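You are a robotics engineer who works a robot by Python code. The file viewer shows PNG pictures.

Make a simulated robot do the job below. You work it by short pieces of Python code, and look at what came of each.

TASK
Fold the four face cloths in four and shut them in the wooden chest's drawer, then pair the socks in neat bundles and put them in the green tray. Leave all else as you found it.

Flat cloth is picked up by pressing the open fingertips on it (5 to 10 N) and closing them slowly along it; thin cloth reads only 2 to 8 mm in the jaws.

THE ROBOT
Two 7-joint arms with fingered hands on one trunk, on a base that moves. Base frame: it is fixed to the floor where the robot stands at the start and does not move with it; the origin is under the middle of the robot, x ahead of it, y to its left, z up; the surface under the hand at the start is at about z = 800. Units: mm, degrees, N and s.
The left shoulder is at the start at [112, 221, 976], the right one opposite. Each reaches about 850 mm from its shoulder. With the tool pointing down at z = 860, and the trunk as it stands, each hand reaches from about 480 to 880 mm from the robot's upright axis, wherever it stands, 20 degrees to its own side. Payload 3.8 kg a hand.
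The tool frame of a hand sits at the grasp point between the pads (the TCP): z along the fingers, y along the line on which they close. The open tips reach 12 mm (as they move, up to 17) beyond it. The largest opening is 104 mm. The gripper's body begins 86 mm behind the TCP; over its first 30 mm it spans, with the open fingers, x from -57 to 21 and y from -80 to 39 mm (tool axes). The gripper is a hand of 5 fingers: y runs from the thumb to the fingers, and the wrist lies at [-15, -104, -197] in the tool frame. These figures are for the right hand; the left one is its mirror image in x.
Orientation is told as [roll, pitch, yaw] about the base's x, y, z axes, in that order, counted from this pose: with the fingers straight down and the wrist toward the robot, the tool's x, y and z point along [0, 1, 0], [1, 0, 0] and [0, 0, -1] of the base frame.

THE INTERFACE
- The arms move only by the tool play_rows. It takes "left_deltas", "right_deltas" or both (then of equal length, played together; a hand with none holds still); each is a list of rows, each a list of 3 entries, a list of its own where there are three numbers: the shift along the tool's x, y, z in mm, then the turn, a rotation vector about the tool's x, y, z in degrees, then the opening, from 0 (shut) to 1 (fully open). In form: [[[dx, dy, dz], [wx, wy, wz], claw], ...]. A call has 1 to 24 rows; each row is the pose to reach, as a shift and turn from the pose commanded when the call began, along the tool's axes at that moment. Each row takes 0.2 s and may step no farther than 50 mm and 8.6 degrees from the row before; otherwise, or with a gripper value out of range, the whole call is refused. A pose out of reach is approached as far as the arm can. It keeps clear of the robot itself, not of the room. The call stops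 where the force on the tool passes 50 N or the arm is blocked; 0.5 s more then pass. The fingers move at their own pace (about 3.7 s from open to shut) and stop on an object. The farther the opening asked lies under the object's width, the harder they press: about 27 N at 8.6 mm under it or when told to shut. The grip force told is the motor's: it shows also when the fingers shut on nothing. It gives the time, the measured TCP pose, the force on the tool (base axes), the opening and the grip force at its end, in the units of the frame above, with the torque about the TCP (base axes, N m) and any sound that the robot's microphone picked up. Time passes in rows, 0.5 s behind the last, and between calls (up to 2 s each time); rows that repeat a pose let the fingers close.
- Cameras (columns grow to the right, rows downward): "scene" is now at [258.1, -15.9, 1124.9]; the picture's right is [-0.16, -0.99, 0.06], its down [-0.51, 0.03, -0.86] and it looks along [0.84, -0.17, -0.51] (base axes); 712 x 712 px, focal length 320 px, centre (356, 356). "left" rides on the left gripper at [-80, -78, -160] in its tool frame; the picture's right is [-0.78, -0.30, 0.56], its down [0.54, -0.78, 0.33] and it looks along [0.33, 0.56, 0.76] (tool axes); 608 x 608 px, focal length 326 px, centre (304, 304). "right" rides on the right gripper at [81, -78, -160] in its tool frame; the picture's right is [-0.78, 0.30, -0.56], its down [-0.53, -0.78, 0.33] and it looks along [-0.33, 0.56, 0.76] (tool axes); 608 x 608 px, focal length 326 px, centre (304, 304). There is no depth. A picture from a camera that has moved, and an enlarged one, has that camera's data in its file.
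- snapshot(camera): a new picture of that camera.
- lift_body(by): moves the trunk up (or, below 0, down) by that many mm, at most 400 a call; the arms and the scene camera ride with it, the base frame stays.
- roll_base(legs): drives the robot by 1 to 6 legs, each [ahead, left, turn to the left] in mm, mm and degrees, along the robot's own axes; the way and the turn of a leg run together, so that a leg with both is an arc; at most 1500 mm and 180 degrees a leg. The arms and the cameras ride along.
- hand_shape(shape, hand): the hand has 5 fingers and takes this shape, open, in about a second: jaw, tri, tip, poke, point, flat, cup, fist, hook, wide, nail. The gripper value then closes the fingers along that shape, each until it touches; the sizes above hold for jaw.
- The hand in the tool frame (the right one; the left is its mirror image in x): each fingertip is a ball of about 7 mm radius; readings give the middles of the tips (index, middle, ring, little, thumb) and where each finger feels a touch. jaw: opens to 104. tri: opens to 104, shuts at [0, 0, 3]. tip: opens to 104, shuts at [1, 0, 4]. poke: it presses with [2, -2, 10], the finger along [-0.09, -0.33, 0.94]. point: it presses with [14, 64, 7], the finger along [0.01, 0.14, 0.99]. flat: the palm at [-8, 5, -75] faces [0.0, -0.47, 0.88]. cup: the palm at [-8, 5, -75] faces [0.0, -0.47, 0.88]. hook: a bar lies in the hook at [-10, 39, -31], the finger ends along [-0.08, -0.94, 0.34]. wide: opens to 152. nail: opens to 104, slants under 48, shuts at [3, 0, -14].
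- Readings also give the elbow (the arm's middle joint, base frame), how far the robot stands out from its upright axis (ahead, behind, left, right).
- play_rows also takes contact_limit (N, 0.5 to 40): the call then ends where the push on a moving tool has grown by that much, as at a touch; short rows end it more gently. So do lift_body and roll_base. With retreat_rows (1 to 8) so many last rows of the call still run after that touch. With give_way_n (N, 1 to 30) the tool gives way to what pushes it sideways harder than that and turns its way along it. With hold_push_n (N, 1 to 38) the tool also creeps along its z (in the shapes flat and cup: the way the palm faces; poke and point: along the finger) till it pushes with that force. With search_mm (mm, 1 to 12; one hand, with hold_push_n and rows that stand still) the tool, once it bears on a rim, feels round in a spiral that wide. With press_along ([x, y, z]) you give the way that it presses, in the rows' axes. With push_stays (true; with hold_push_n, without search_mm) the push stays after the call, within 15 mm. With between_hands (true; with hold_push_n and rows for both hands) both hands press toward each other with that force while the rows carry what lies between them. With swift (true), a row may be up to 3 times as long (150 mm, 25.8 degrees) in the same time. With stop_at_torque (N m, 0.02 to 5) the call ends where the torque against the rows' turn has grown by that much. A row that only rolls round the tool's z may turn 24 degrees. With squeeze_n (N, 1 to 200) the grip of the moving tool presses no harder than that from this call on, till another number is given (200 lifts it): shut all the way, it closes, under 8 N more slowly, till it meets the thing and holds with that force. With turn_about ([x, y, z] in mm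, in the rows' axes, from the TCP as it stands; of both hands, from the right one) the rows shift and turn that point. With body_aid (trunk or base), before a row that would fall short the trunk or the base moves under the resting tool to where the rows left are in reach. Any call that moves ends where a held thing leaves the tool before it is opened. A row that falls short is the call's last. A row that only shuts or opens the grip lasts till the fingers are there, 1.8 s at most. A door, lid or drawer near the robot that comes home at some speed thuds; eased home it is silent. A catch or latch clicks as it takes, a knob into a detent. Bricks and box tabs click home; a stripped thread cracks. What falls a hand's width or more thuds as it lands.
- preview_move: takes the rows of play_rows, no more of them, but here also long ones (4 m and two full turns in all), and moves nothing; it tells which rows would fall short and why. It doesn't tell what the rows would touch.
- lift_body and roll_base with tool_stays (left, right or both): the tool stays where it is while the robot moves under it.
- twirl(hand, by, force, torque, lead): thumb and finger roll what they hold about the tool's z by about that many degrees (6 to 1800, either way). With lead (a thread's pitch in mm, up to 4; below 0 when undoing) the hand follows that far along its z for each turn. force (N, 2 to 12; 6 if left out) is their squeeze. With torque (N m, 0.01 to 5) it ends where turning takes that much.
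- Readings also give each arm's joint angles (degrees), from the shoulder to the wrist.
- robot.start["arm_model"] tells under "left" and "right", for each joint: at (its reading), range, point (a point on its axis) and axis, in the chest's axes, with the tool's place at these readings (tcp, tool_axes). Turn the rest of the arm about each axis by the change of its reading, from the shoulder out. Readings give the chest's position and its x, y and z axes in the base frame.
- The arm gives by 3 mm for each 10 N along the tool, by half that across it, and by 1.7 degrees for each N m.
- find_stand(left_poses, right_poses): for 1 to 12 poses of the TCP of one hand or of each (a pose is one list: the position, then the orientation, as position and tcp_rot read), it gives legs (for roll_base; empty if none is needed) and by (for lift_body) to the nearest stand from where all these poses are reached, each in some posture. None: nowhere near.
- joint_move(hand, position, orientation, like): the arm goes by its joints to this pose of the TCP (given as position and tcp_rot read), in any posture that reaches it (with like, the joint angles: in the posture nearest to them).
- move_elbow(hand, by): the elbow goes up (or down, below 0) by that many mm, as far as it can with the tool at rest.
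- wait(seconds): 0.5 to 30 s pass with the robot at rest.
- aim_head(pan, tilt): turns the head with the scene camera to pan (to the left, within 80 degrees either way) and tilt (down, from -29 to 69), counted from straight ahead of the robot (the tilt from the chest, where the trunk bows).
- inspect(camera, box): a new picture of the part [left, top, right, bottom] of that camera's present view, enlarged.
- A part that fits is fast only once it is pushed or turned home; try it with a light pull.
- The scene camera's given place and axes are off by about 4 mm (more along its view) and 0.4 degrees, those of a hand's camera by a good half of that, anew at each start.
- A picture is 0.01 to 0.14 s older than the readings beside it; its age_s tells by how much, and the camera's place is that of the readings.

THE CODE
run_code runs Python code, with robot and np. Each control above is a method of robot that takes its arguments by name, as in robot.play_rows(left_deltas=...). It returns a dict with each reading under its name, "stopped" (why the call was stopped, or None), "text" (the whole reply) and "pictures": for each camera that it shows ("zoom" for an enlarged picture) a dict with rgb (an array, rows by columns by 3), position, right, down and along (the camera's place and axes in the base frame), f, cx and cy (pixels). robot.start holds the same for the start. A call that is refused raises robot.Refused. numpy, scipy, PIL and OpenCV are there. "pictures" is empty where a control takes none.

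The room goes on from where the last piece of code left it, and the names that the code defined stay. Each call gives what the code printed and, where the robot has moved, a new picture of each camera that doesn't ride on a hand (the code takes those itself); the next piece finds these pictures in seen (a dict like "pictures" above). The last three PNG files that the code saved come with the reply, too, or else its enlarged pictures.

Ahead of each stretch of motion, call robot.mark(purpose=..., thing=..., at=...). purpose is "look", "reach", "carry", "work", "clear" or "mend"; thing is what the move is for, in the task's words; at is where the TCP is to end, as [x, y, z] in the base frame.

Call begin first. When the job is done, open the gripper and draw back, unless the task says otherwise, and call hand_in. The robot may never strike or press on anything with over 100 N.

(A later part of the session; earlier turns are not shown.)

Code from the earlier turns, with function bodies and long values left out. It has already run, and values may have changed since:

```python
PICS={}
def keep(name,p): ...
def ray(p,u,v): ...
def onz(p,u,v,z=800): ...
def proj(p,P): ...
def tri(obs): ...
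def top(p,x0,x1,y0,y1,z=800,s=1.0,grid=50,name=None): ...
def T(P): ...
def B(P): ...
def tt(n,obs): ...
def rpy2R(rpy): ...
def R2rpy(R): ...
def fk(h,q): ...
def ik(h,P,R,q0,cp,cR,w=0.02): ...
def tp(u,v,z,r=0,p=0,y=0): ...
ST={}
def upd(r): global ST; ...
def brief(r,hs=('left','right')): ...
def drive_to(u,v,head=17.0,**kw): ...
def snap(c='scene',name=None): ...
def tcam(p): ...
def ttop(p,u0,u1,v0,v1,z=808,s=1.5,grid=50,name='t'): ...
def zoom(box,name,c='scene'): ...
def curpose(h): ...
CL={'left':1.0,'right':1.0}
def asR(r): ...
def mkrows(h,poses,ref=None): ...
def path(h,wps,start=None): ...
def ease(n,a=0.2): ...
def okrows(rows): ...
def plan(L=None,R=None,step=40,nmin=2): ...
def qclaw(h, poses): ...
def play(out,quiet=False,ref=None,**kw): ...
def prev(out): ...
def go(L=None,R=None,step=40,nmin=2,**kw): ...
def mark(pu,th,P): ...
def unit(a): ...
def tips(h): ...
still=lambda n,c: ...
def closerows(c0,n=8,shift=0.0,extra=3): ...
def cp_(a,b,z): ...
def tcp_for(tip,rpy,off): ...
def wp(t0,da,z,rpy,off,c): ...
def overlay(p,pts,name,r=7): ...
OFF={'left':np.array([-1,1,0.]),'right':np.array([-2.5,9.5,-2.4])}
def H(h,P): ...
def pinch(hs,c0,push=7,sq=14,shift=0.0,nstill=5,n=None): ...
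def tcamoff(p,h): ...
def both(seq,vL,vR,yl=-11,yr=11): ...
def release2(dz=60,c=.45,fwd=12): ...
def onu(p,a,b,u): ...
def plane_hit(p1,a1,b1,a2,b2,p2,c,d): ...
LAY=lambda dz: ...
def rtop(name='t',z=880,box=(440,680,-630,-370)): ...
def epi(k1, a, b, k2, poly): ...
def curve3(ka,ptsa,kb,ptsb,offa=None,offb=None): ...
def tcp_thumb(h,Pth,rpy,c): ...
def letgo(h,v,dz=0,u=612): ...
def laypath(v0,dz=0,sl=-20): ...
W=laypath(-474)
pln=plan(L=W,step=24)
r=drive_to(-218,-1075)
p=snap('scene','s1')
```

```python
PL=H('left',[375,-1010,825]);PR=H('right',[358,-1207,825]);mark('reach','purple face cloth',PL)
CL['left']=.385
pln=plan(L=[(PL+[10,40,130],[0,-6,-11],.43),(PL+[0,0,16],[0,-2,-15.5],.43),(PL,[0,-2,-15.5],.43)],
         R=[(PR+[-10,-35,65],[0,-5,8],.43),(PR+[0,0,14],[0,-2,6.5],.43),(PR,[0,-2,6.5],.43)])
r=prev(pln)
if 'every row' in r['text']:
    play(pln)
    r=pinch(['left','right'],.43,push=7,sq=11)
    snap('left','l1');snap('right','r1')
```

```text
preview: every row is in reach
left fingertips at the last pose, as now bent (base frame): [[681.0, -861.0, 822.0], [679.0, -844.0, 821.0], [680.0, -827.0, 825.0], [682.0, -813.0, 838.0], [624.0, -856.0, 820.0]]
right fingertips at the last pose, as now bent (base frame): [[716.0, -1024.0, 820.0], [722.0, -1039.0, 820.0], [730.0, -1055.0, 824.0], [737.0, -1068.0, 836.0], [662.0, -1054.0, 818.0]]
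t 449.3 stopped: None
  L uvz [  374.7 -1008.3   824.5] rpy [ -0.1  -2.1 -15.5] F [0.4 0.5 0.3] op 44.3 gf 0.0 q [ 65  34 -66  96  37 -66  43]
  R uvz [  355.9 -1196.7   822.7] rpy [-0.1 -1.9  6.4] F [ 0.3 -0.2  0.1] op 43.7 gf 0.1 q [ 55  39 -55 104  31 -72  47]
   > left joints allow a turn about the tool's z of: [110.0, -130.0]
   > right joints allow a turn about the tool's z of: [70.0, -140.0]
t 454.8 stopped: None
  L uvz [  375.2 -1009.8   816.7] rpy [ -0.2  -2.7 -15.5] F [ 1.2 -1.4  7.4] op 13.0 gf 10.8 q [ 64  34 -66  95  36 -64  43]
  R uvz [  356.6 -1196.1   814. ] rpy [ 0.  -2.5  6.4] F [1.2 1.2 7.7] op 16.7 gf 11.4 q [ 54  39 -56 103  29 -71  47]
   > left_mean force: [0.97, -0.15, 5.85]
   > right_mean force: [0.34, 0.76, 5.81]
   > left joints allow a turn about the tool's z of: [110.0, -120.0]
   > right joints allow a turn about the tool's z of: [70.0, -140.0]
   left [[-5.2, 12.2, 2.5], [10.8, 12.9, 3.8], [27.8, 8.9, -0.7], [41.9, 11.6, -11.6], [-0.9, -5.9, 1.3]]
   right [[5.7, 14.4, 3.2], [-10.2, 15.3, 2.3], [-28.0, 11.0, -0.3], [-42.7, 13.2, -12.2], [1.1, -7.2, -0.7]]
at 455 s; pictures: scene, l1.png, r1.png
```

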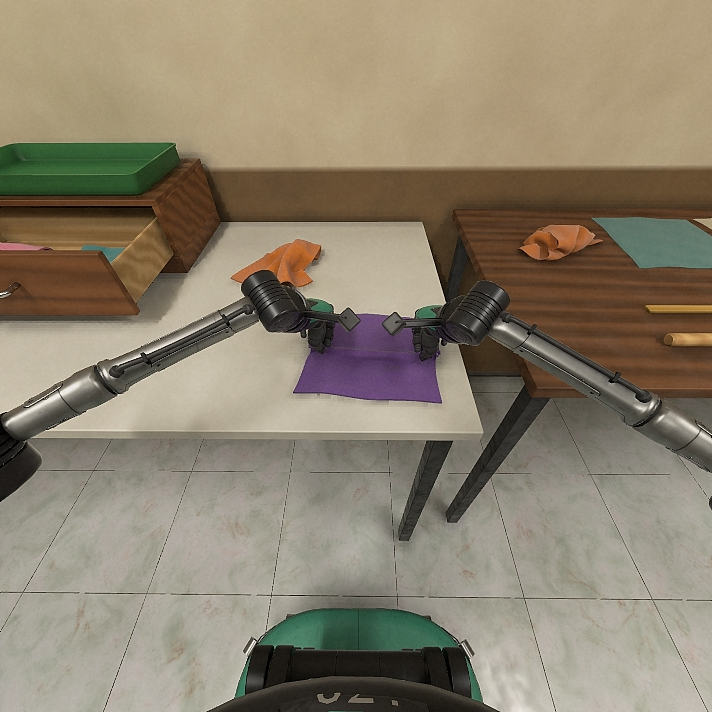

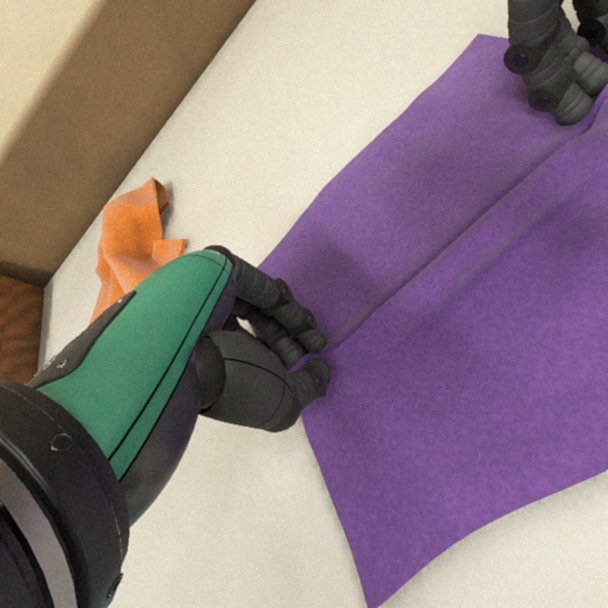

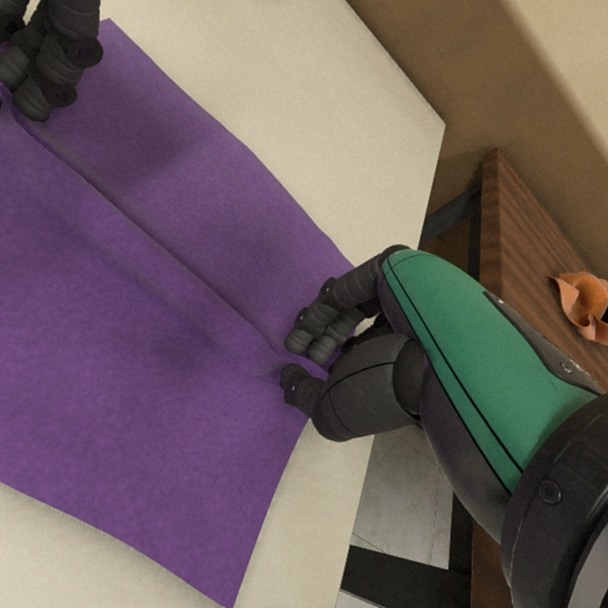

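```python
vL,vR=-977,-1164
mark('work','purple face cloth',[385,vL,826])
L,R=both([(335,935,0),(255,952,3)],vL,vR)
L=[([373,-1008,860],[0,-2,-15.5],None)]+L;R=[([355,-1194.5,858],[0,-2,6.5],None)]+R
L[1]=([337,-992,935],[0,0,-13],None);R[1]=([328,-1179,932.6],[0,0,9],None)
pln=plan(L=L,R=R,step=32);r=prev(pln)
def held(h): f=np.array(ST[h+'_fingertips']);return f[:2,1].mean()-f[4,1]
if 'every row' in r['text']:
    r=play(pln,squeeze_n=9);print(held('left'),held('right'))
    snap('left','l1')
    if min(held('left'),held('right'))>16:
        L,R=both([(175,948,6),(150,925,10),(165,900,10),(230,878,10),(312,848,10),(385,826,10)],vL,vR)
        pln=plan(L=L,R=R,step=30);r=prev(pln)
        if 'every row' in r['text']:
            r=play(pln)
            mark('clear','purple face cloth',[397,vL,886])
            r=release2()
            z=zoom([250,300,470,450],'z1')
            ttop(z,190,450,-1260,-900,z=812,s=2.5,grid=20,name='t1')
```

```text
preview: every row is in reach
left fingertips at the last pose, as now bent (base frame): [[542.0, -865.0, 945.0], [541.0, -848.0, 945.0], [535.0, -831.0, 948.0], [536.0, -817.0, 960.0], [523.0, -862.0, 948.0]]
right fingertips at the last pose, as now bent (base frame): [[592.0, -1028.0, 942.0], [601.0, -1043.0, 942.0], [606.0, -1060.0, 945.0], [615.0, -1072.0, 957.0], [576.0, -1043.0, 946.0]]
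t 457.6 stopped: None
  L uvz [ 254.2 -977.9  948.8] rpy [  0.3   3.7 -11.2] F [0.3 0.2 0.2] op 11.8 gf 8.8 q [ 71  46 -56 125  52 -93  54]
  R uvz [  253.6 -1165.    945.3] rpy [-0.1  3.6 11. ] F [0.2 0.1 0.1] op 8.7 gf 9.0 q [ 63  39 -49 124  46 -98  51]
   > left joints allow a turn about the tool's z of: [210.0, -140.0]
   > right joints allow a turn about the tool's z of: [140.0, -210.0]
18.450000000000003 19.2
preview: every row is in reach
left fingertips at the last pose, as now bent (base frame): [[665.0, -826.0, 821.0], [664.0, -809.0, 820.0], [658.0, -792.0, 824.0], [660.0, -778.0, 836.0], [647.0, -823.0, 826.0]]
right fingertips at the last pose, as now bent (base frame): [[713.0, -991.0, 818.0], [722.0, -1005.0, 818.0], [725.0, -1023.0, 823.0], [736.0, -1034.0, 834.0], [699.0, -1004.0, 823.0]]
t 462.5 stopped: None
  L uvz [ 384.  -976.8  826. ] rpy [ -0.1  10.1 -10.7] F [ 0.2 -0.6  0.5] op 11.5 gf 8.7 q [ 69  31 -63  85  48 -75  37]
  R uvz [  382.4 -1163.6   823.9] rpy [ 0.2  9.8 10.9] F [-0.3  1.2  0.6] op 5.6 gf 9.2 q [ 65  27 -58  84  43 -78  36]
   > left joints allow a turn about the tool's z of: [90.0, -100.0]
   > right joints allow a turn about the tool's z of: [100.0, -80.0]
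t 464.5 stopped: None
  L uvz [ 396.3 -976.6  886.1] rpy [ -0.1  10.1 -10.8] F [0.2 0.4 0.3] op 45.3 gf 0.2 q [ 75  29 -60  84  51 -81  35]
  R uvz [  394.6 -1164.    883.5] rpy [ 0.2  9.8 10.9] F [ 0.4 -0.2  0.2] op 45.6 gf 0.2 q [ 71  25 -55  83  46 -84  33]
   > left joints allow a turn about the tool's z of: [80.0, -100.0]
   > right joints allow a turn about the tool's z of: [90.0, -80.0]
at 465 s; pictures: scene, l1.png, z1.png, t1.png
```

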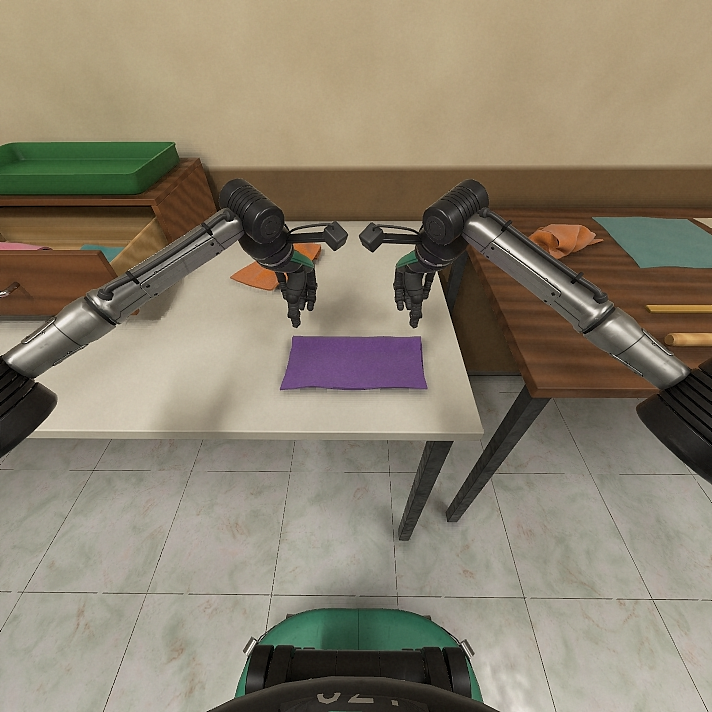

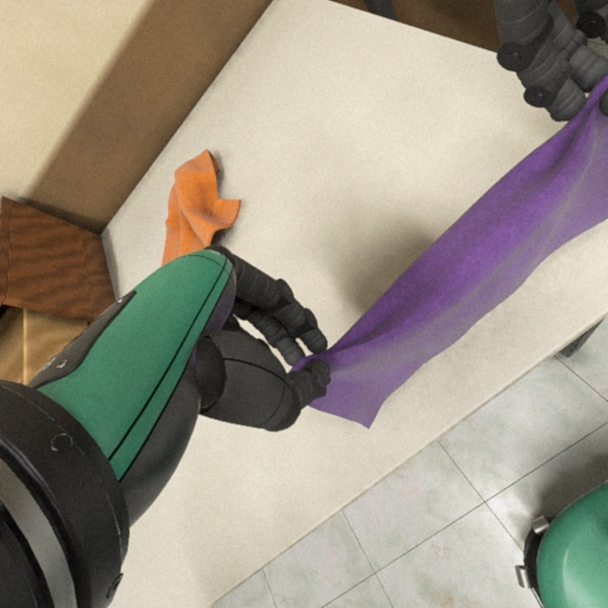

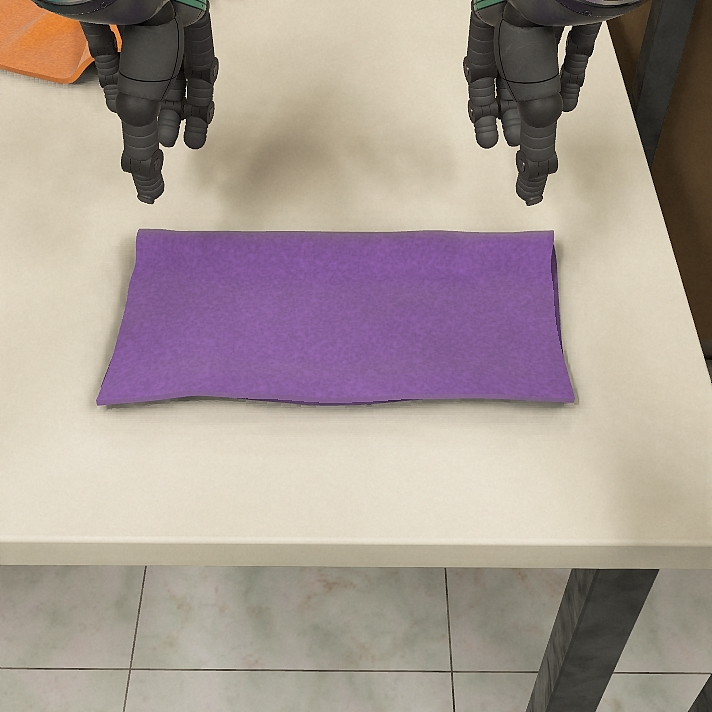

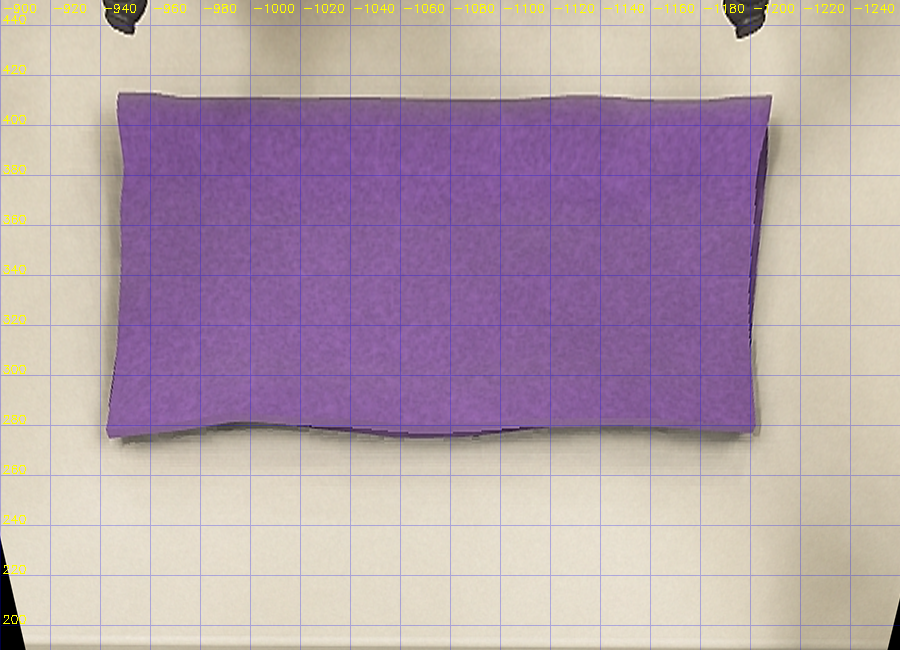

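```python
Pp=H('left',[342,-1072.5,832]);mark('reach','purple face cloth',Pp)
pln=plan(L=[([362,-1012,890],[0,3,-50],.58),(Pp+[0,6,32],[0,-2,-87],.58),(Pp+[0,0,10],[0,-2,-90],.58),(Pp,[0,-2,-90],.58)],R=[([365,-1245,920],[0,0,11],.43),([335,-1300,940],[0,-8,11],.43)])
r=prev(pln)
if 'every row' in r['text']:
    play(pln)
    r=pinch(['left'],.58,push=8,sq=11)
    z=zoom([250,300,470,450],'z0')
    if held('left')>20:
        Pe=H('left',[292,-848,1066]);mark('carry','purple face cloth',Pe)
        pln=plan(L=[(H('left',[340,-1073,870]),[0,-2,-90],0),(H('left',[331,-1050,965]),[0,-2,-75],0),(H('left',[310,-940,1037]),[0,-2,-33],0),(Pe,[0,-2,0],0)],step=34)
        r=prev(pln)
        if 'every row' in r['text']:
            r=play(pln,squeeze_n=9);print(r['left_fingertips'])
            mark('carry','purple face cloth',[396,-472,1066])
            r=drive_to(-117,-700);brief(r)
            snap('left','l1');z=zoom([100,200,300,400],'z1')
```

```text
preview: every row is in reach
left fingertips at the last pose, as now bent (base frame): [[642.0, -955.0, 829.0], [659.0, -950.0, 829.0], [675.0, -946.0, 833.0], [689.0, -943.0, 845.0], [630.0, -895.0, 827.0]]
right fingertips at the last pose, as now bent (base frame): [[725.0, -1125.0, 941.0], [733.0, -1140.0, 941.0], [741.0, -1155.0, 945.0], [748.0, -1168.0, 957.0], [674.0, -1159.0, 934.0]]
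t 467.8 stopped: None
  L uvz [  340.8 -1071.2   831.5] rpy [  0.  -2. -90.] F [0.2 0.4 0.3] op 58.6 gf 0.1 q [ 69  22 -59  72  88 -72 -53]
  R uvz [  335.2 -1299.8   940.2] rpy [ 0.  -7.7 11. ] F [0.2 0.  0.2] op 45.6 gf 0.0 q [ 55  61 -41 117  51 -69  36]
   > left joints allow a turn about the tool's z of: [50.0, -200.0]
   > right joints allow a turn about the tool's z of: [140.0, -190.0]
t 472.4 stopped: None
  L uvz [  341.5 -1072.4   819.8] rpy [  0.3  -2.3 -89.9] F [ 0.9 -0.3  7.9] op 18.9 gf 11.2 q [ 68  22 -59  71  88 -71 -54]
   > left_mean force: [0.29, 0.19, 6.28]
   > right_mean force: [0.24, 0.06, 0.14]
   > left joints allow a turn about the tool's z of: [50.0, -150.0]
   left [[-6.0, 15.3, 3.4], [12.1, 16.2, 3.2], [27.7, 12.5, 0.3], [43.6, 14.2, -11.6], [-1.5, -9.2, 0.6]]
preview: every row is in reach
left fingertips at the last pose, as now bent (base frame): [[543.0, -726.0, 1060.0], [539.0, -710.0, 1061.0], [530.0, -695.0, 1064.0], [527.0, -680.0, 1076.0], [518.0, -729.0, 1062.0]]
t 476.9 stopped: None
  L uvz [ 291.9 -847.2 1063. ] rpy [ 0.2 -1.8 -0.1] F [0.5 0.5 0. ] op 15.5 gf 9.4 q [ 81  61 -46 119  64 -94  47]
   > left joints allow a turn about the tool's z of: [190.0, -140.0]
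[[-5.8, 13.9, 4.2], [9.6, 14.9, 3.4], [28.0, 9.7, 0.6], [42.9, 11.7, -12.8], [0.6, -8.7, 0.7]]
base uv [-115.6 -702.9] 16.6
t 480.0 stopped: None
  L uvz [ 393.4 -469.5 1063. ] rpy [ 0.2 -1.8 -0.2] F [ 0.3  0.4 -0.2] op 15.5 gf 9.5 q [ 81  61 -46 119  64 -94  47]
  R uvz [ 437.  -921.7  940.4] rpy [ 0.  -7.7 11. ] F [0.2 0.  0.2] op 45.6 gf 0.0 q [ 55  61 -41 117  51 -69  36]
at 481 s; pictures: scene, z0.png, l1.png, z1.png
```

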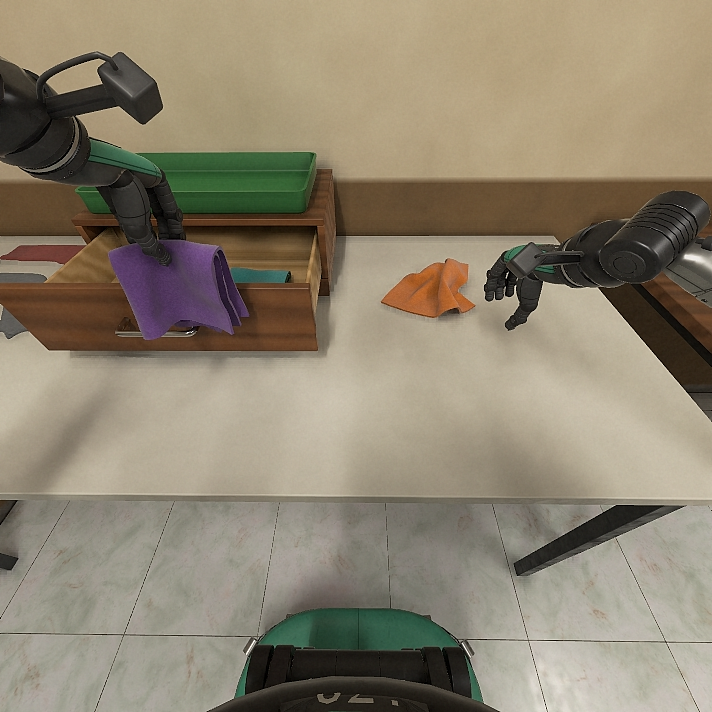

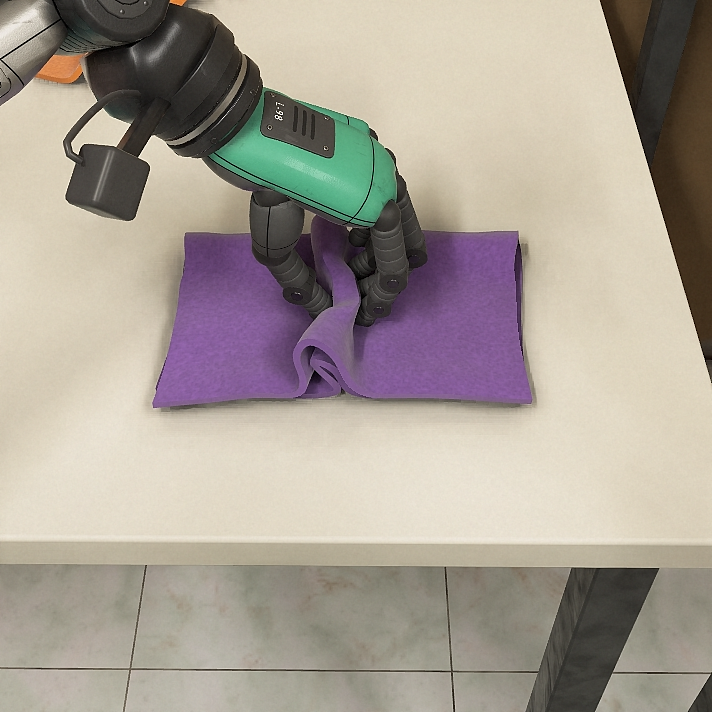

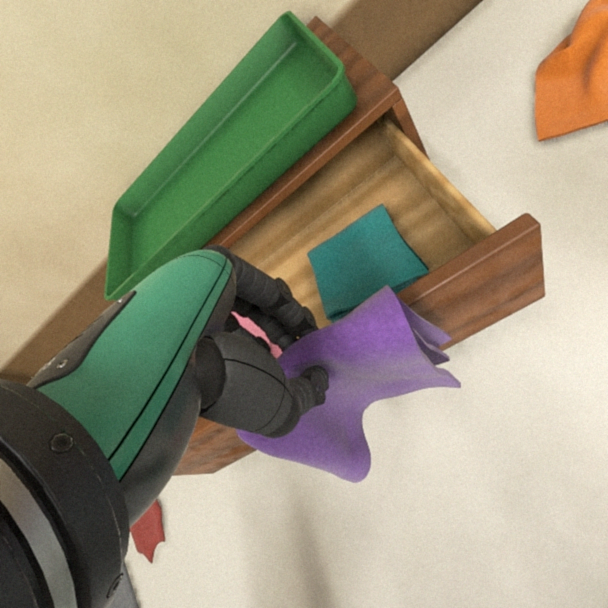

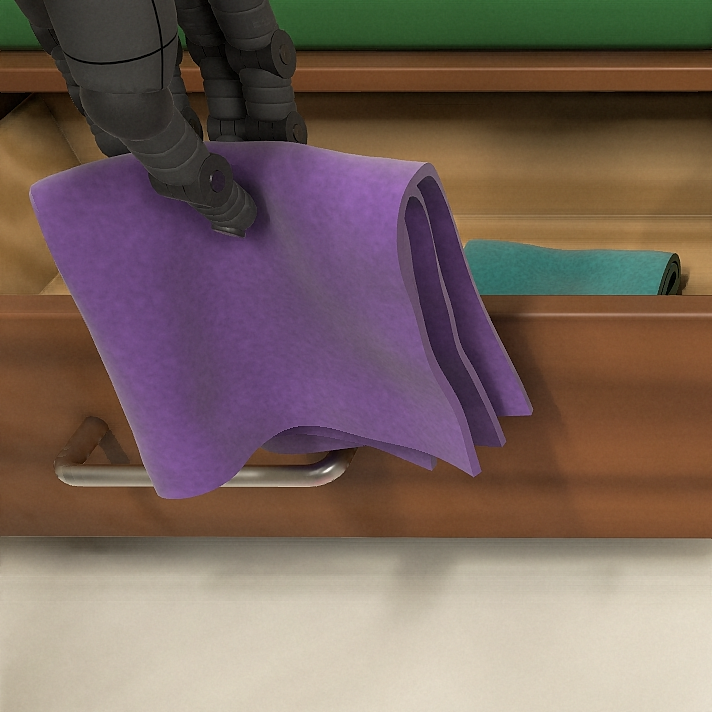

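```python
def laypath2(v0,sl=-12):
    return [(H('left',[u,v0+sl*f,z]),[0,p_,0],0) for u,f,z,p_ in [(420,0,1062,1),(464,0,1040,9),(492,0,1004,18),(504,0,968,18),(533,.3,946,13),(567,.65,929,3),(590,.9,919,-7),(600,1,916,-13)]]
W=laypath2(-479);mark('carry','purple face cloth',W[-1][0])
pln=plan(L=W,step=24);r=prev(pln)
if 'every row' in r['text']:
    r=play(pln)
    snap('left','l1');zoom([230,260,560,590],'lz','left')
    ttop(tcamoff(PICS['l1'],'left'),430,700,-640,-340,z=895,s=2.5,grid=20,name='t1')
```

```text
preview: every row is in reach
left fingertips at the last pose, as now bent (base frame): [[732.0, -295.0, 916.0], [728.0, -279.0, 916.0], [718.0, -264.0, 918.0], [712.0, -250.0, 931.0], [708.0, -295.0, 913.0]]
t 484.7 stopped: None
  L uvz [ 598.8 -490.5  916.5] rpy [  0.2 -13.1   0. ] F [-0.   0.5  0.2] op 13.6 gf 8.4 q [ 74  38 -59  80  38 -59  40]
   > left joints allow a turn about the tool's z of: [80.0, -90.0]
at 485 s; pictures: scene, l1.png, lz.png, t1.png
```

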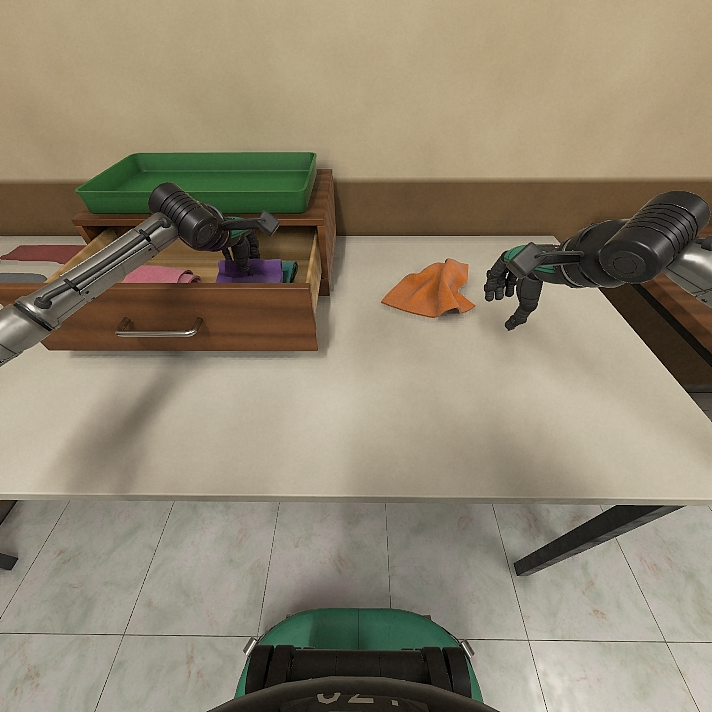

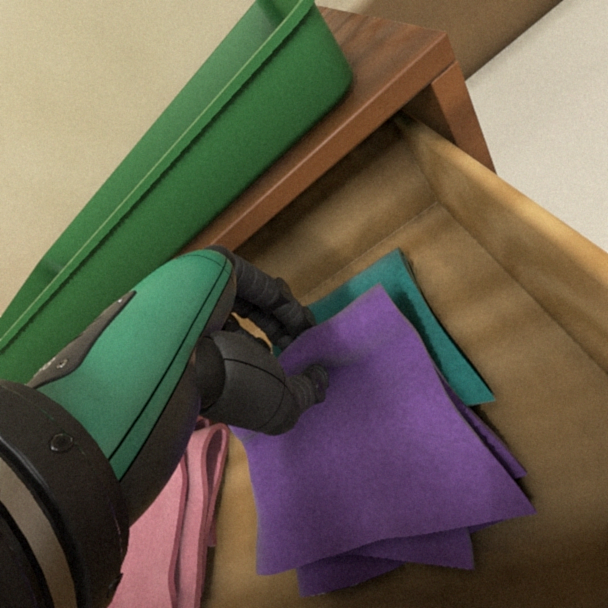

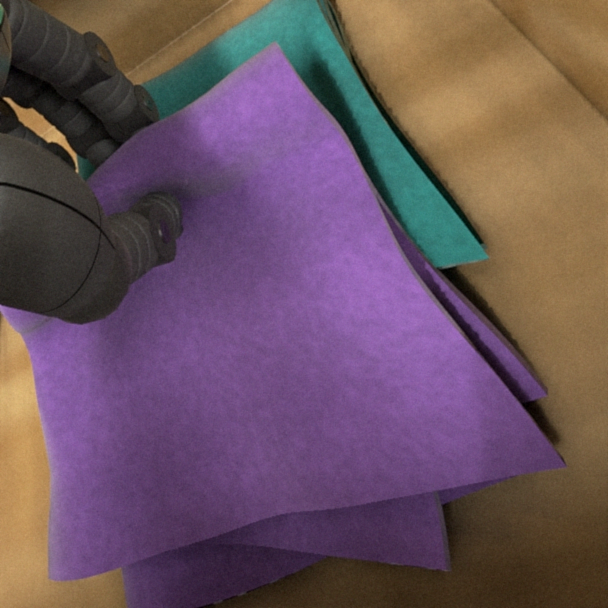

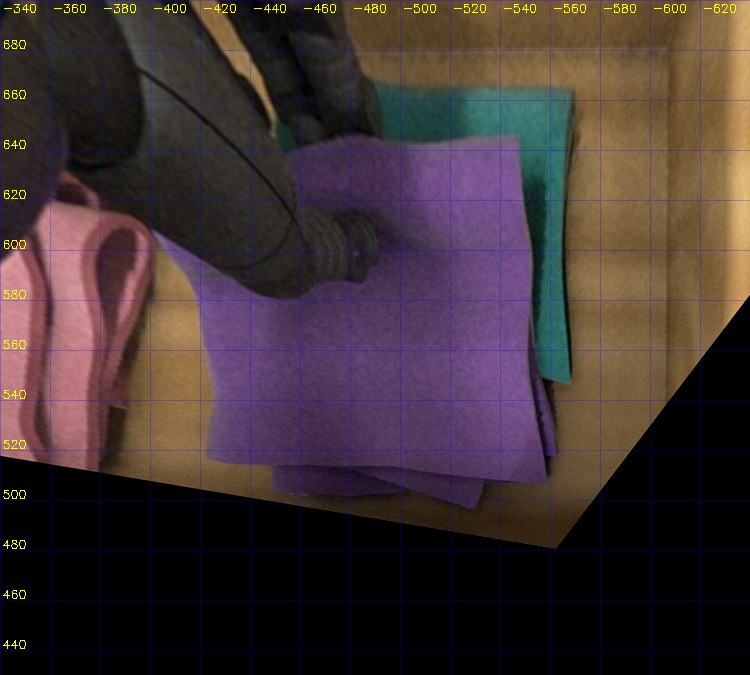

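```python
mark('clear','purple face cloth',H('left',[536,-491,1065]))
r=letgo('left',-491,dz=16,u=602)
snap('left','l1')
ttop(tcamoff(PICS['l1'],'left'),430,700,-640,-160,z=888,s=2,grid=20,name='t1')
z=zoom([365,235,495,345],'zo');snap('right','r1')
```

```text
t 487.3 stopped: None
  L uvz [ 535.  -489.6 1064.3] rpy [ -0.1 -15.   -0.1] F [0.6 0.5 0. ] op 40.0 gf 0.0 q [ 83  47 -53  98  47 -77  41]
   > left joints allow a turn about the tool's z of: [110.0, -130.0]
at 487 s; pictures: scene, t1.png, zo.png, r1.png
```

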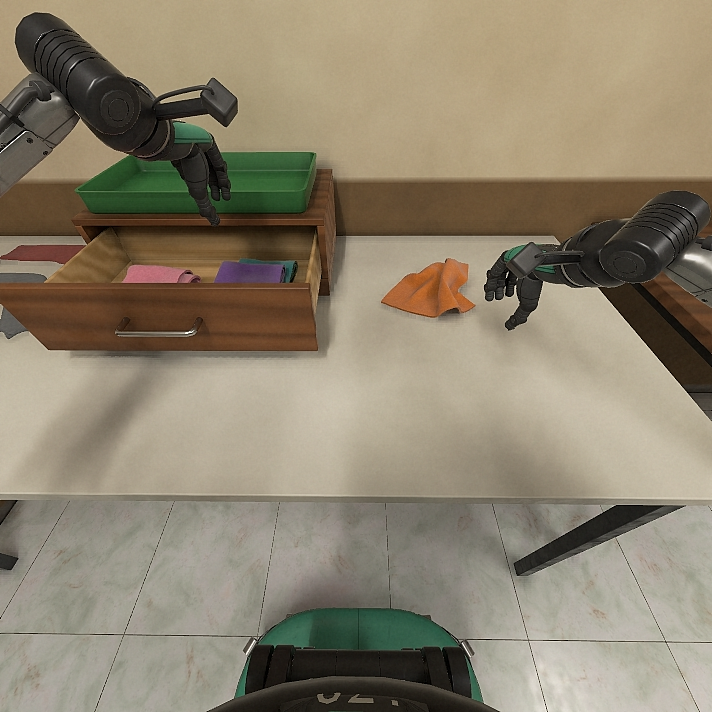

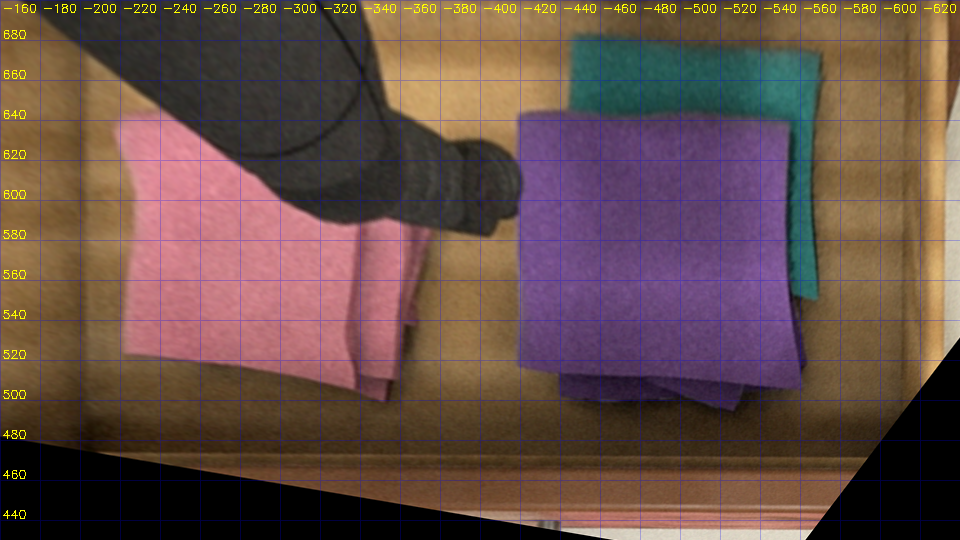

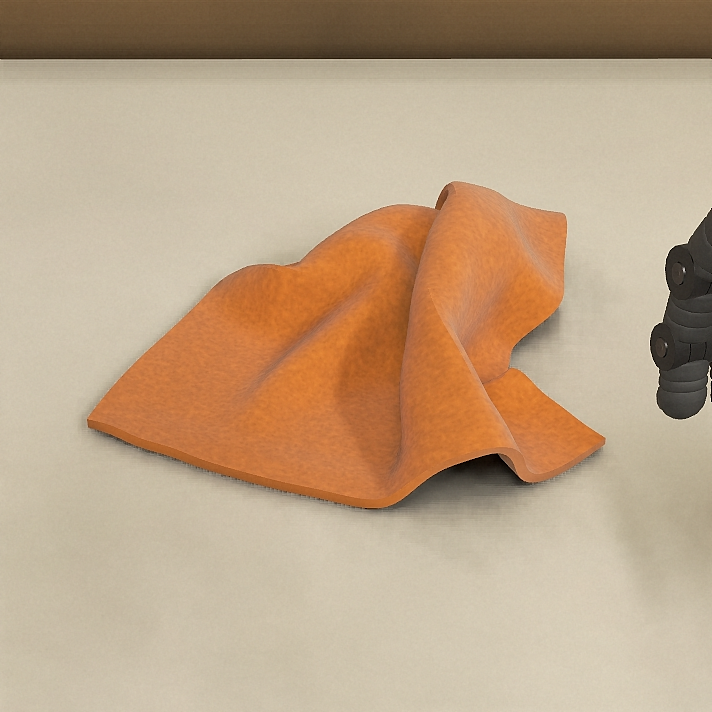

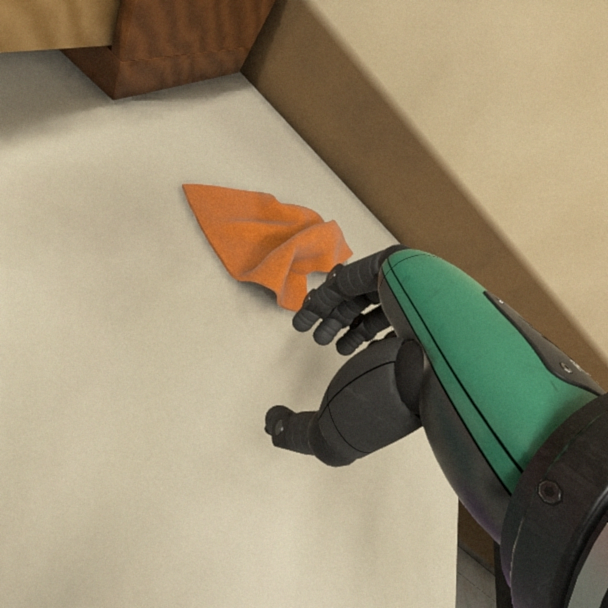

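```python
keep('zo0',PICS['zo']);keep('ro0',PICS['r1'])
mark('reach','orange face cloth',[520,-650,1064])
r=drive_to(-130,-860);brief(r)
z=zoom([300,225,430,355],'zo');snap('left','l1');snap('right','r1')
ttop(z,540,860,-1040,-720,z=807,s=2.5,grid=20,name='t1')
```

```text
base uv [-130.8 -854.7] 17.4
t 489.4 stopped: None
  L uvz [ 519.4 -642.  1064.2] rpy [ -0.1 -14.9   0.3] F [0.4 0.4 0.1] op 40.0 gf 0.0 q [ 83  47 -53  98  47 -77  41]
  R uvz [  424.5 -1075.1   940.4] rpy [ 0.  -7.7 11.4] F [0.3 0.  0. ] op 45.6 gf 0.1 q [ 55  61 -41 117  51 -69  36]
at 489 s; pictures: scene, l1.png, r1.png, t1.png
```

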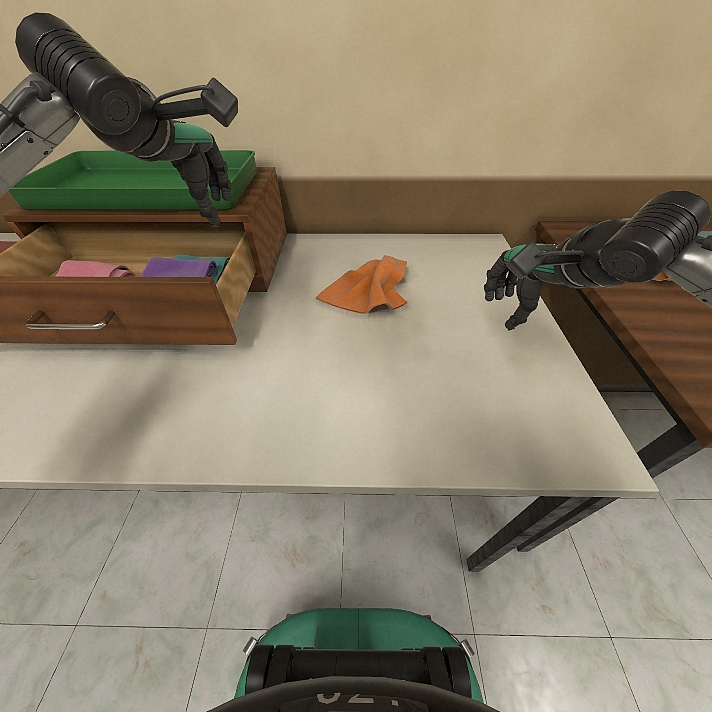

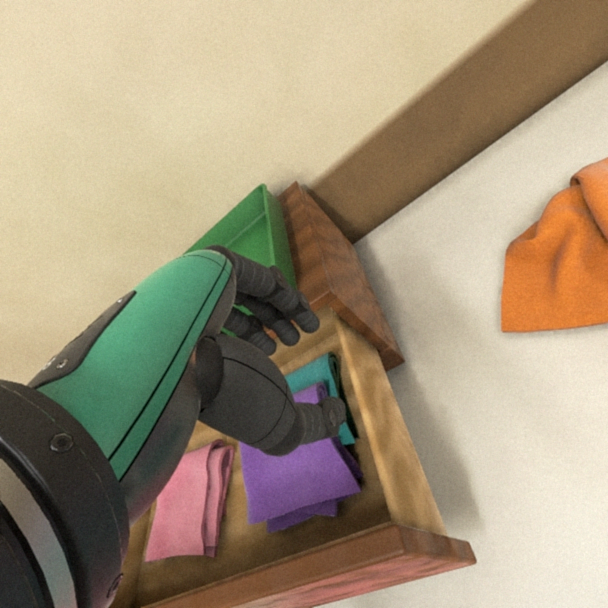

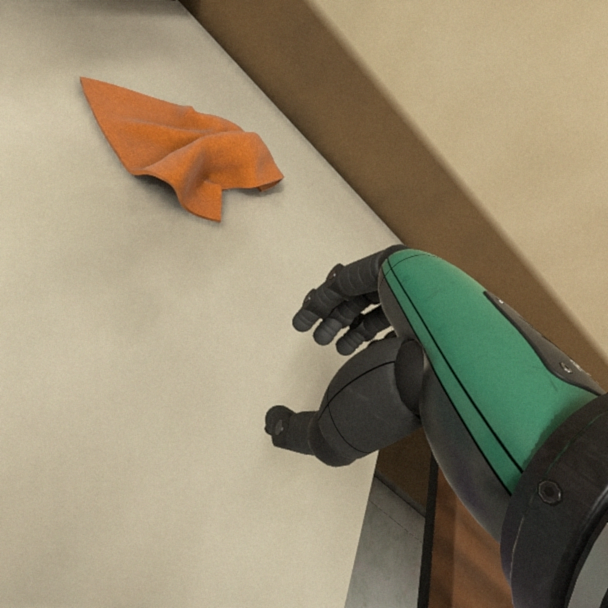

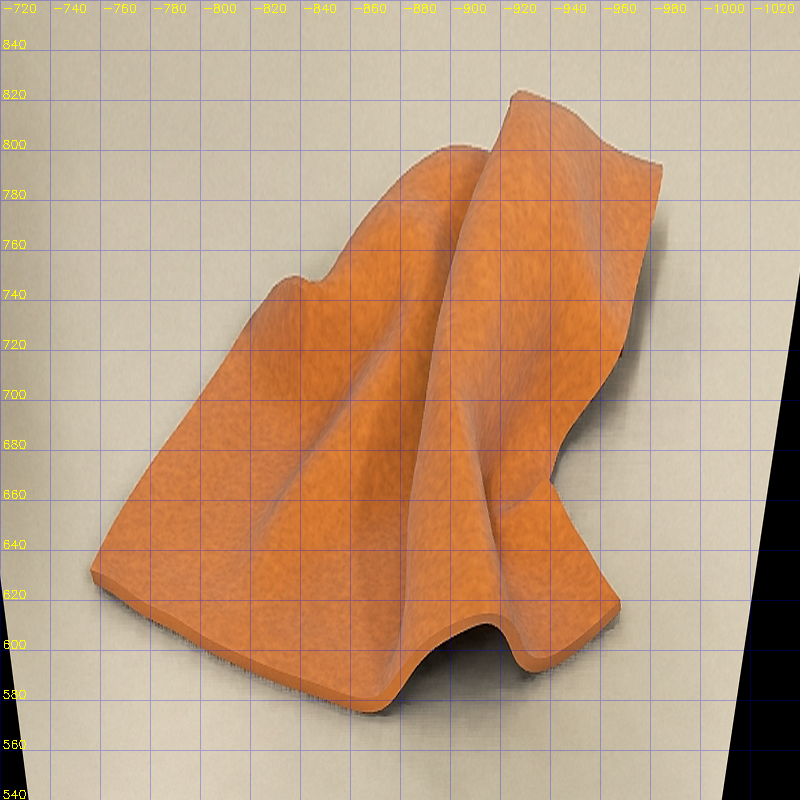

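```python
rl,rr_=[0,-18,-8],[0,-18,8]
aL=tcp_thumb('left',[633,-787,822],rl,.43);aR=tcp_thumb('right',[616,-945,822],rr_,.43);print(aL,aR)
mark('reach','orange face cloth',aL)
pln=plan(L=[([560,-730,1045],[0,-16,-4],.43),(aL+[-25,5,90],rl,.43),(aL+[-4,0,12],rl,.43),(aL,rl,.43)],R=[(aR+[-60,-40,70],[0,-14,9],.43),(aR+[-4,0,12],rr_,.43),(aR,rr_,.43)])
r=prev(pln)
if 'every row' in r['text']:
    r=play(pln);print(T(r['left_elbow']),tips('left')[4],tips('right')[4]-OFF['right'])
    snap('left','l1');snap('right','r1')
```

```text
[ 660.  -789.9  833.3] [ 641.5 -931.6  830.9]
preview: every row is in reach
left fingertips at the last pose, as now bent (base frame): [[891.0, -564.0, 838.0], [888.0, -547.0, 838.0], [885.0, -530.0, 842.0], [881.0, -517.0, 854.0], [836.0, -566.0, 821.0]]
right fingertips at the last pose, as now bent (base frame): [[910.0, -685.0, 837.0], [918.0, -700.0, 837.0], [924.0, -716.0, 841.0], [929.0, -731.0, 853.0], [860.0, -716.0, 819.0]]
t 491.9 stopped: None
  L uvz [ 660.4 -790.   832.8] rpy [  0.1 -18.   -7.8] F [0.3 0.5 0.1] op 40.0 gf 0.1 q [ 77   6 -64  37  31 -35  34]
  R uvz [ 641.8 -931.9  831.1] rpy [ -0.1 -17.9   8.2] F [ 0.2 -0.3  0.1] op 45.6 gf 0.0 q [ 69  12 -54  51  22 -42  33]
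   > left joints allow a turn about the tool's z of: [10.0, -30.0]
   > right joints allow a turn about the tool's z of: [50.0, -20.0]
[ 200.4 -630.1 1030. ] [ 633.8 -786.6  820.4] [ 615.7 -945.   820.8]
at 492 s; pictures: scene, l1.png, r1.png
```

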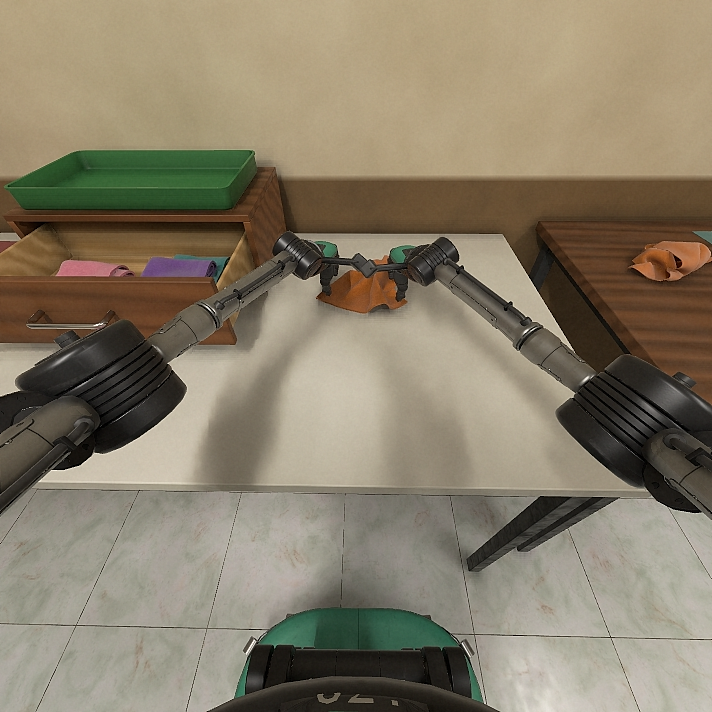

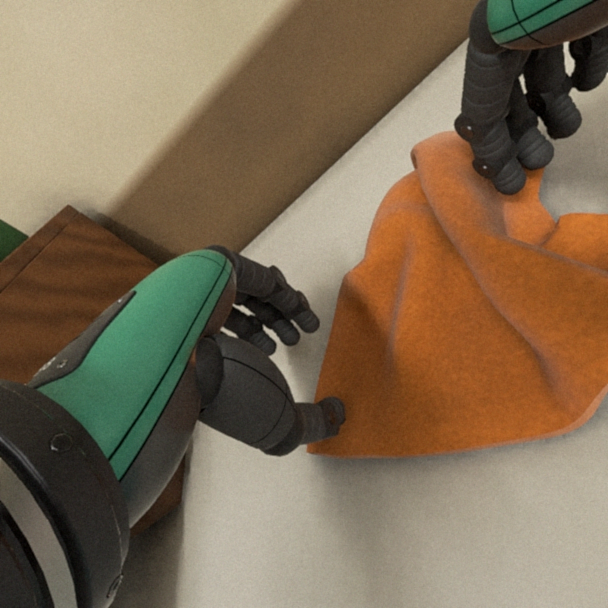

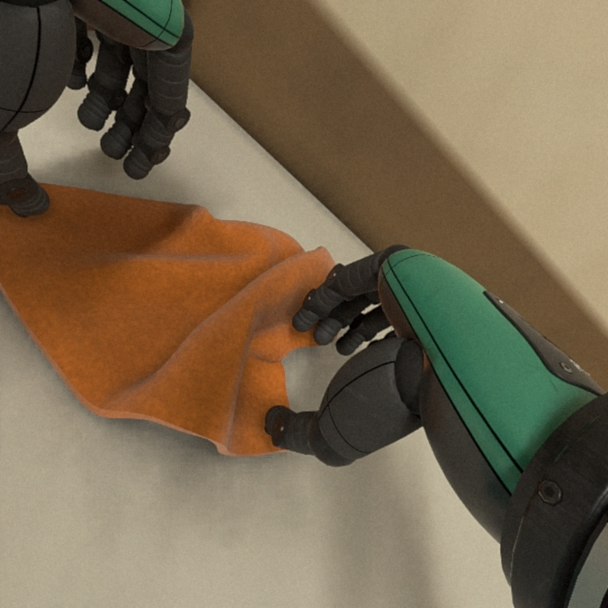

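```python
eL=tcp_thumb('left',[350,-757,821],[0,-18,-11],.39);eR=tcp_thumb('right',[350,-963,821],[0,-18,11],.43)
PL,RL=curpose('left');PR,RR=curpose('right')
mark('work','orange face cloth',eL)
mL=tcp_thumb('left',[560,-762,821],[0,-18,-9],.39);mR=tcp_thumb('right',[556,-963,821],[0,-18,9],.43)
eL[2]=mL[2]=PL[2];eR[2]=mR[2]=PR[2]
pln=plan(L=[(mL,[0,-18,-9],None),(eL,[0,-18,-11],None)],R=[(mR,[0,-18,9],None),(eR,[0,-18,11],None)],step=24)
for h,(P,Ra) in(('left',(PL,RL)),('right',(PR,RR))): pln[h]=[(P,Ra,CL[h])]*5+pln[h]
print(len(pln['left']));r=prev(pln)
if 'every row' in r['text']:
    r=play(pln,hold_push_n=3.5)
    snap('left','l1');snap('right','r1');z=zoom([260,260,460,460],'zo')
```

```text
19
preview: every row is in reach
left fingertips at the last pose, as now bent (base frame): [[609.0, -620.0, 838.0], [608.0, -603.0, 838.0], [606.0, -586.0, 842.0], [601.0, -573.0, 854.0], [554.0, -620.0, 821.0]]
right fingertips at the last pose, as now bent (base frame): [[659.0, -777.0, 836.0], [668.0, -792.0, 837.0], [675.0, -807.0, 840.0], [680.0, -821.0, 852.0], [610.0, -810.0, 818.0]]
t 496.4 stopped: None
  L uvz [ 383.6 -761.7  825.6] rpy [ -0.3 -18.5 -11.3] F [ 6.   0.9 24.1] op 51.1 gf 0.0 q [ 43  48 -58 123   8 -63  60]
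  R uvz [ 381.6 -946.9  823.2] rpy [  0.1 -18.4  11. ] F [ 4.6 -0.8 19.6] op 55.2 gf 0.0 q [ 34  43 -49 123   5 -65  53]
   > left joints allow a turn about the tool's z of: [240.0, -100.0]
   > right joints allow a turn about the tool's z of: [100.0, -240.0]
at 498 s; pictures: scene, l1.png, r1.png, zo.png
```

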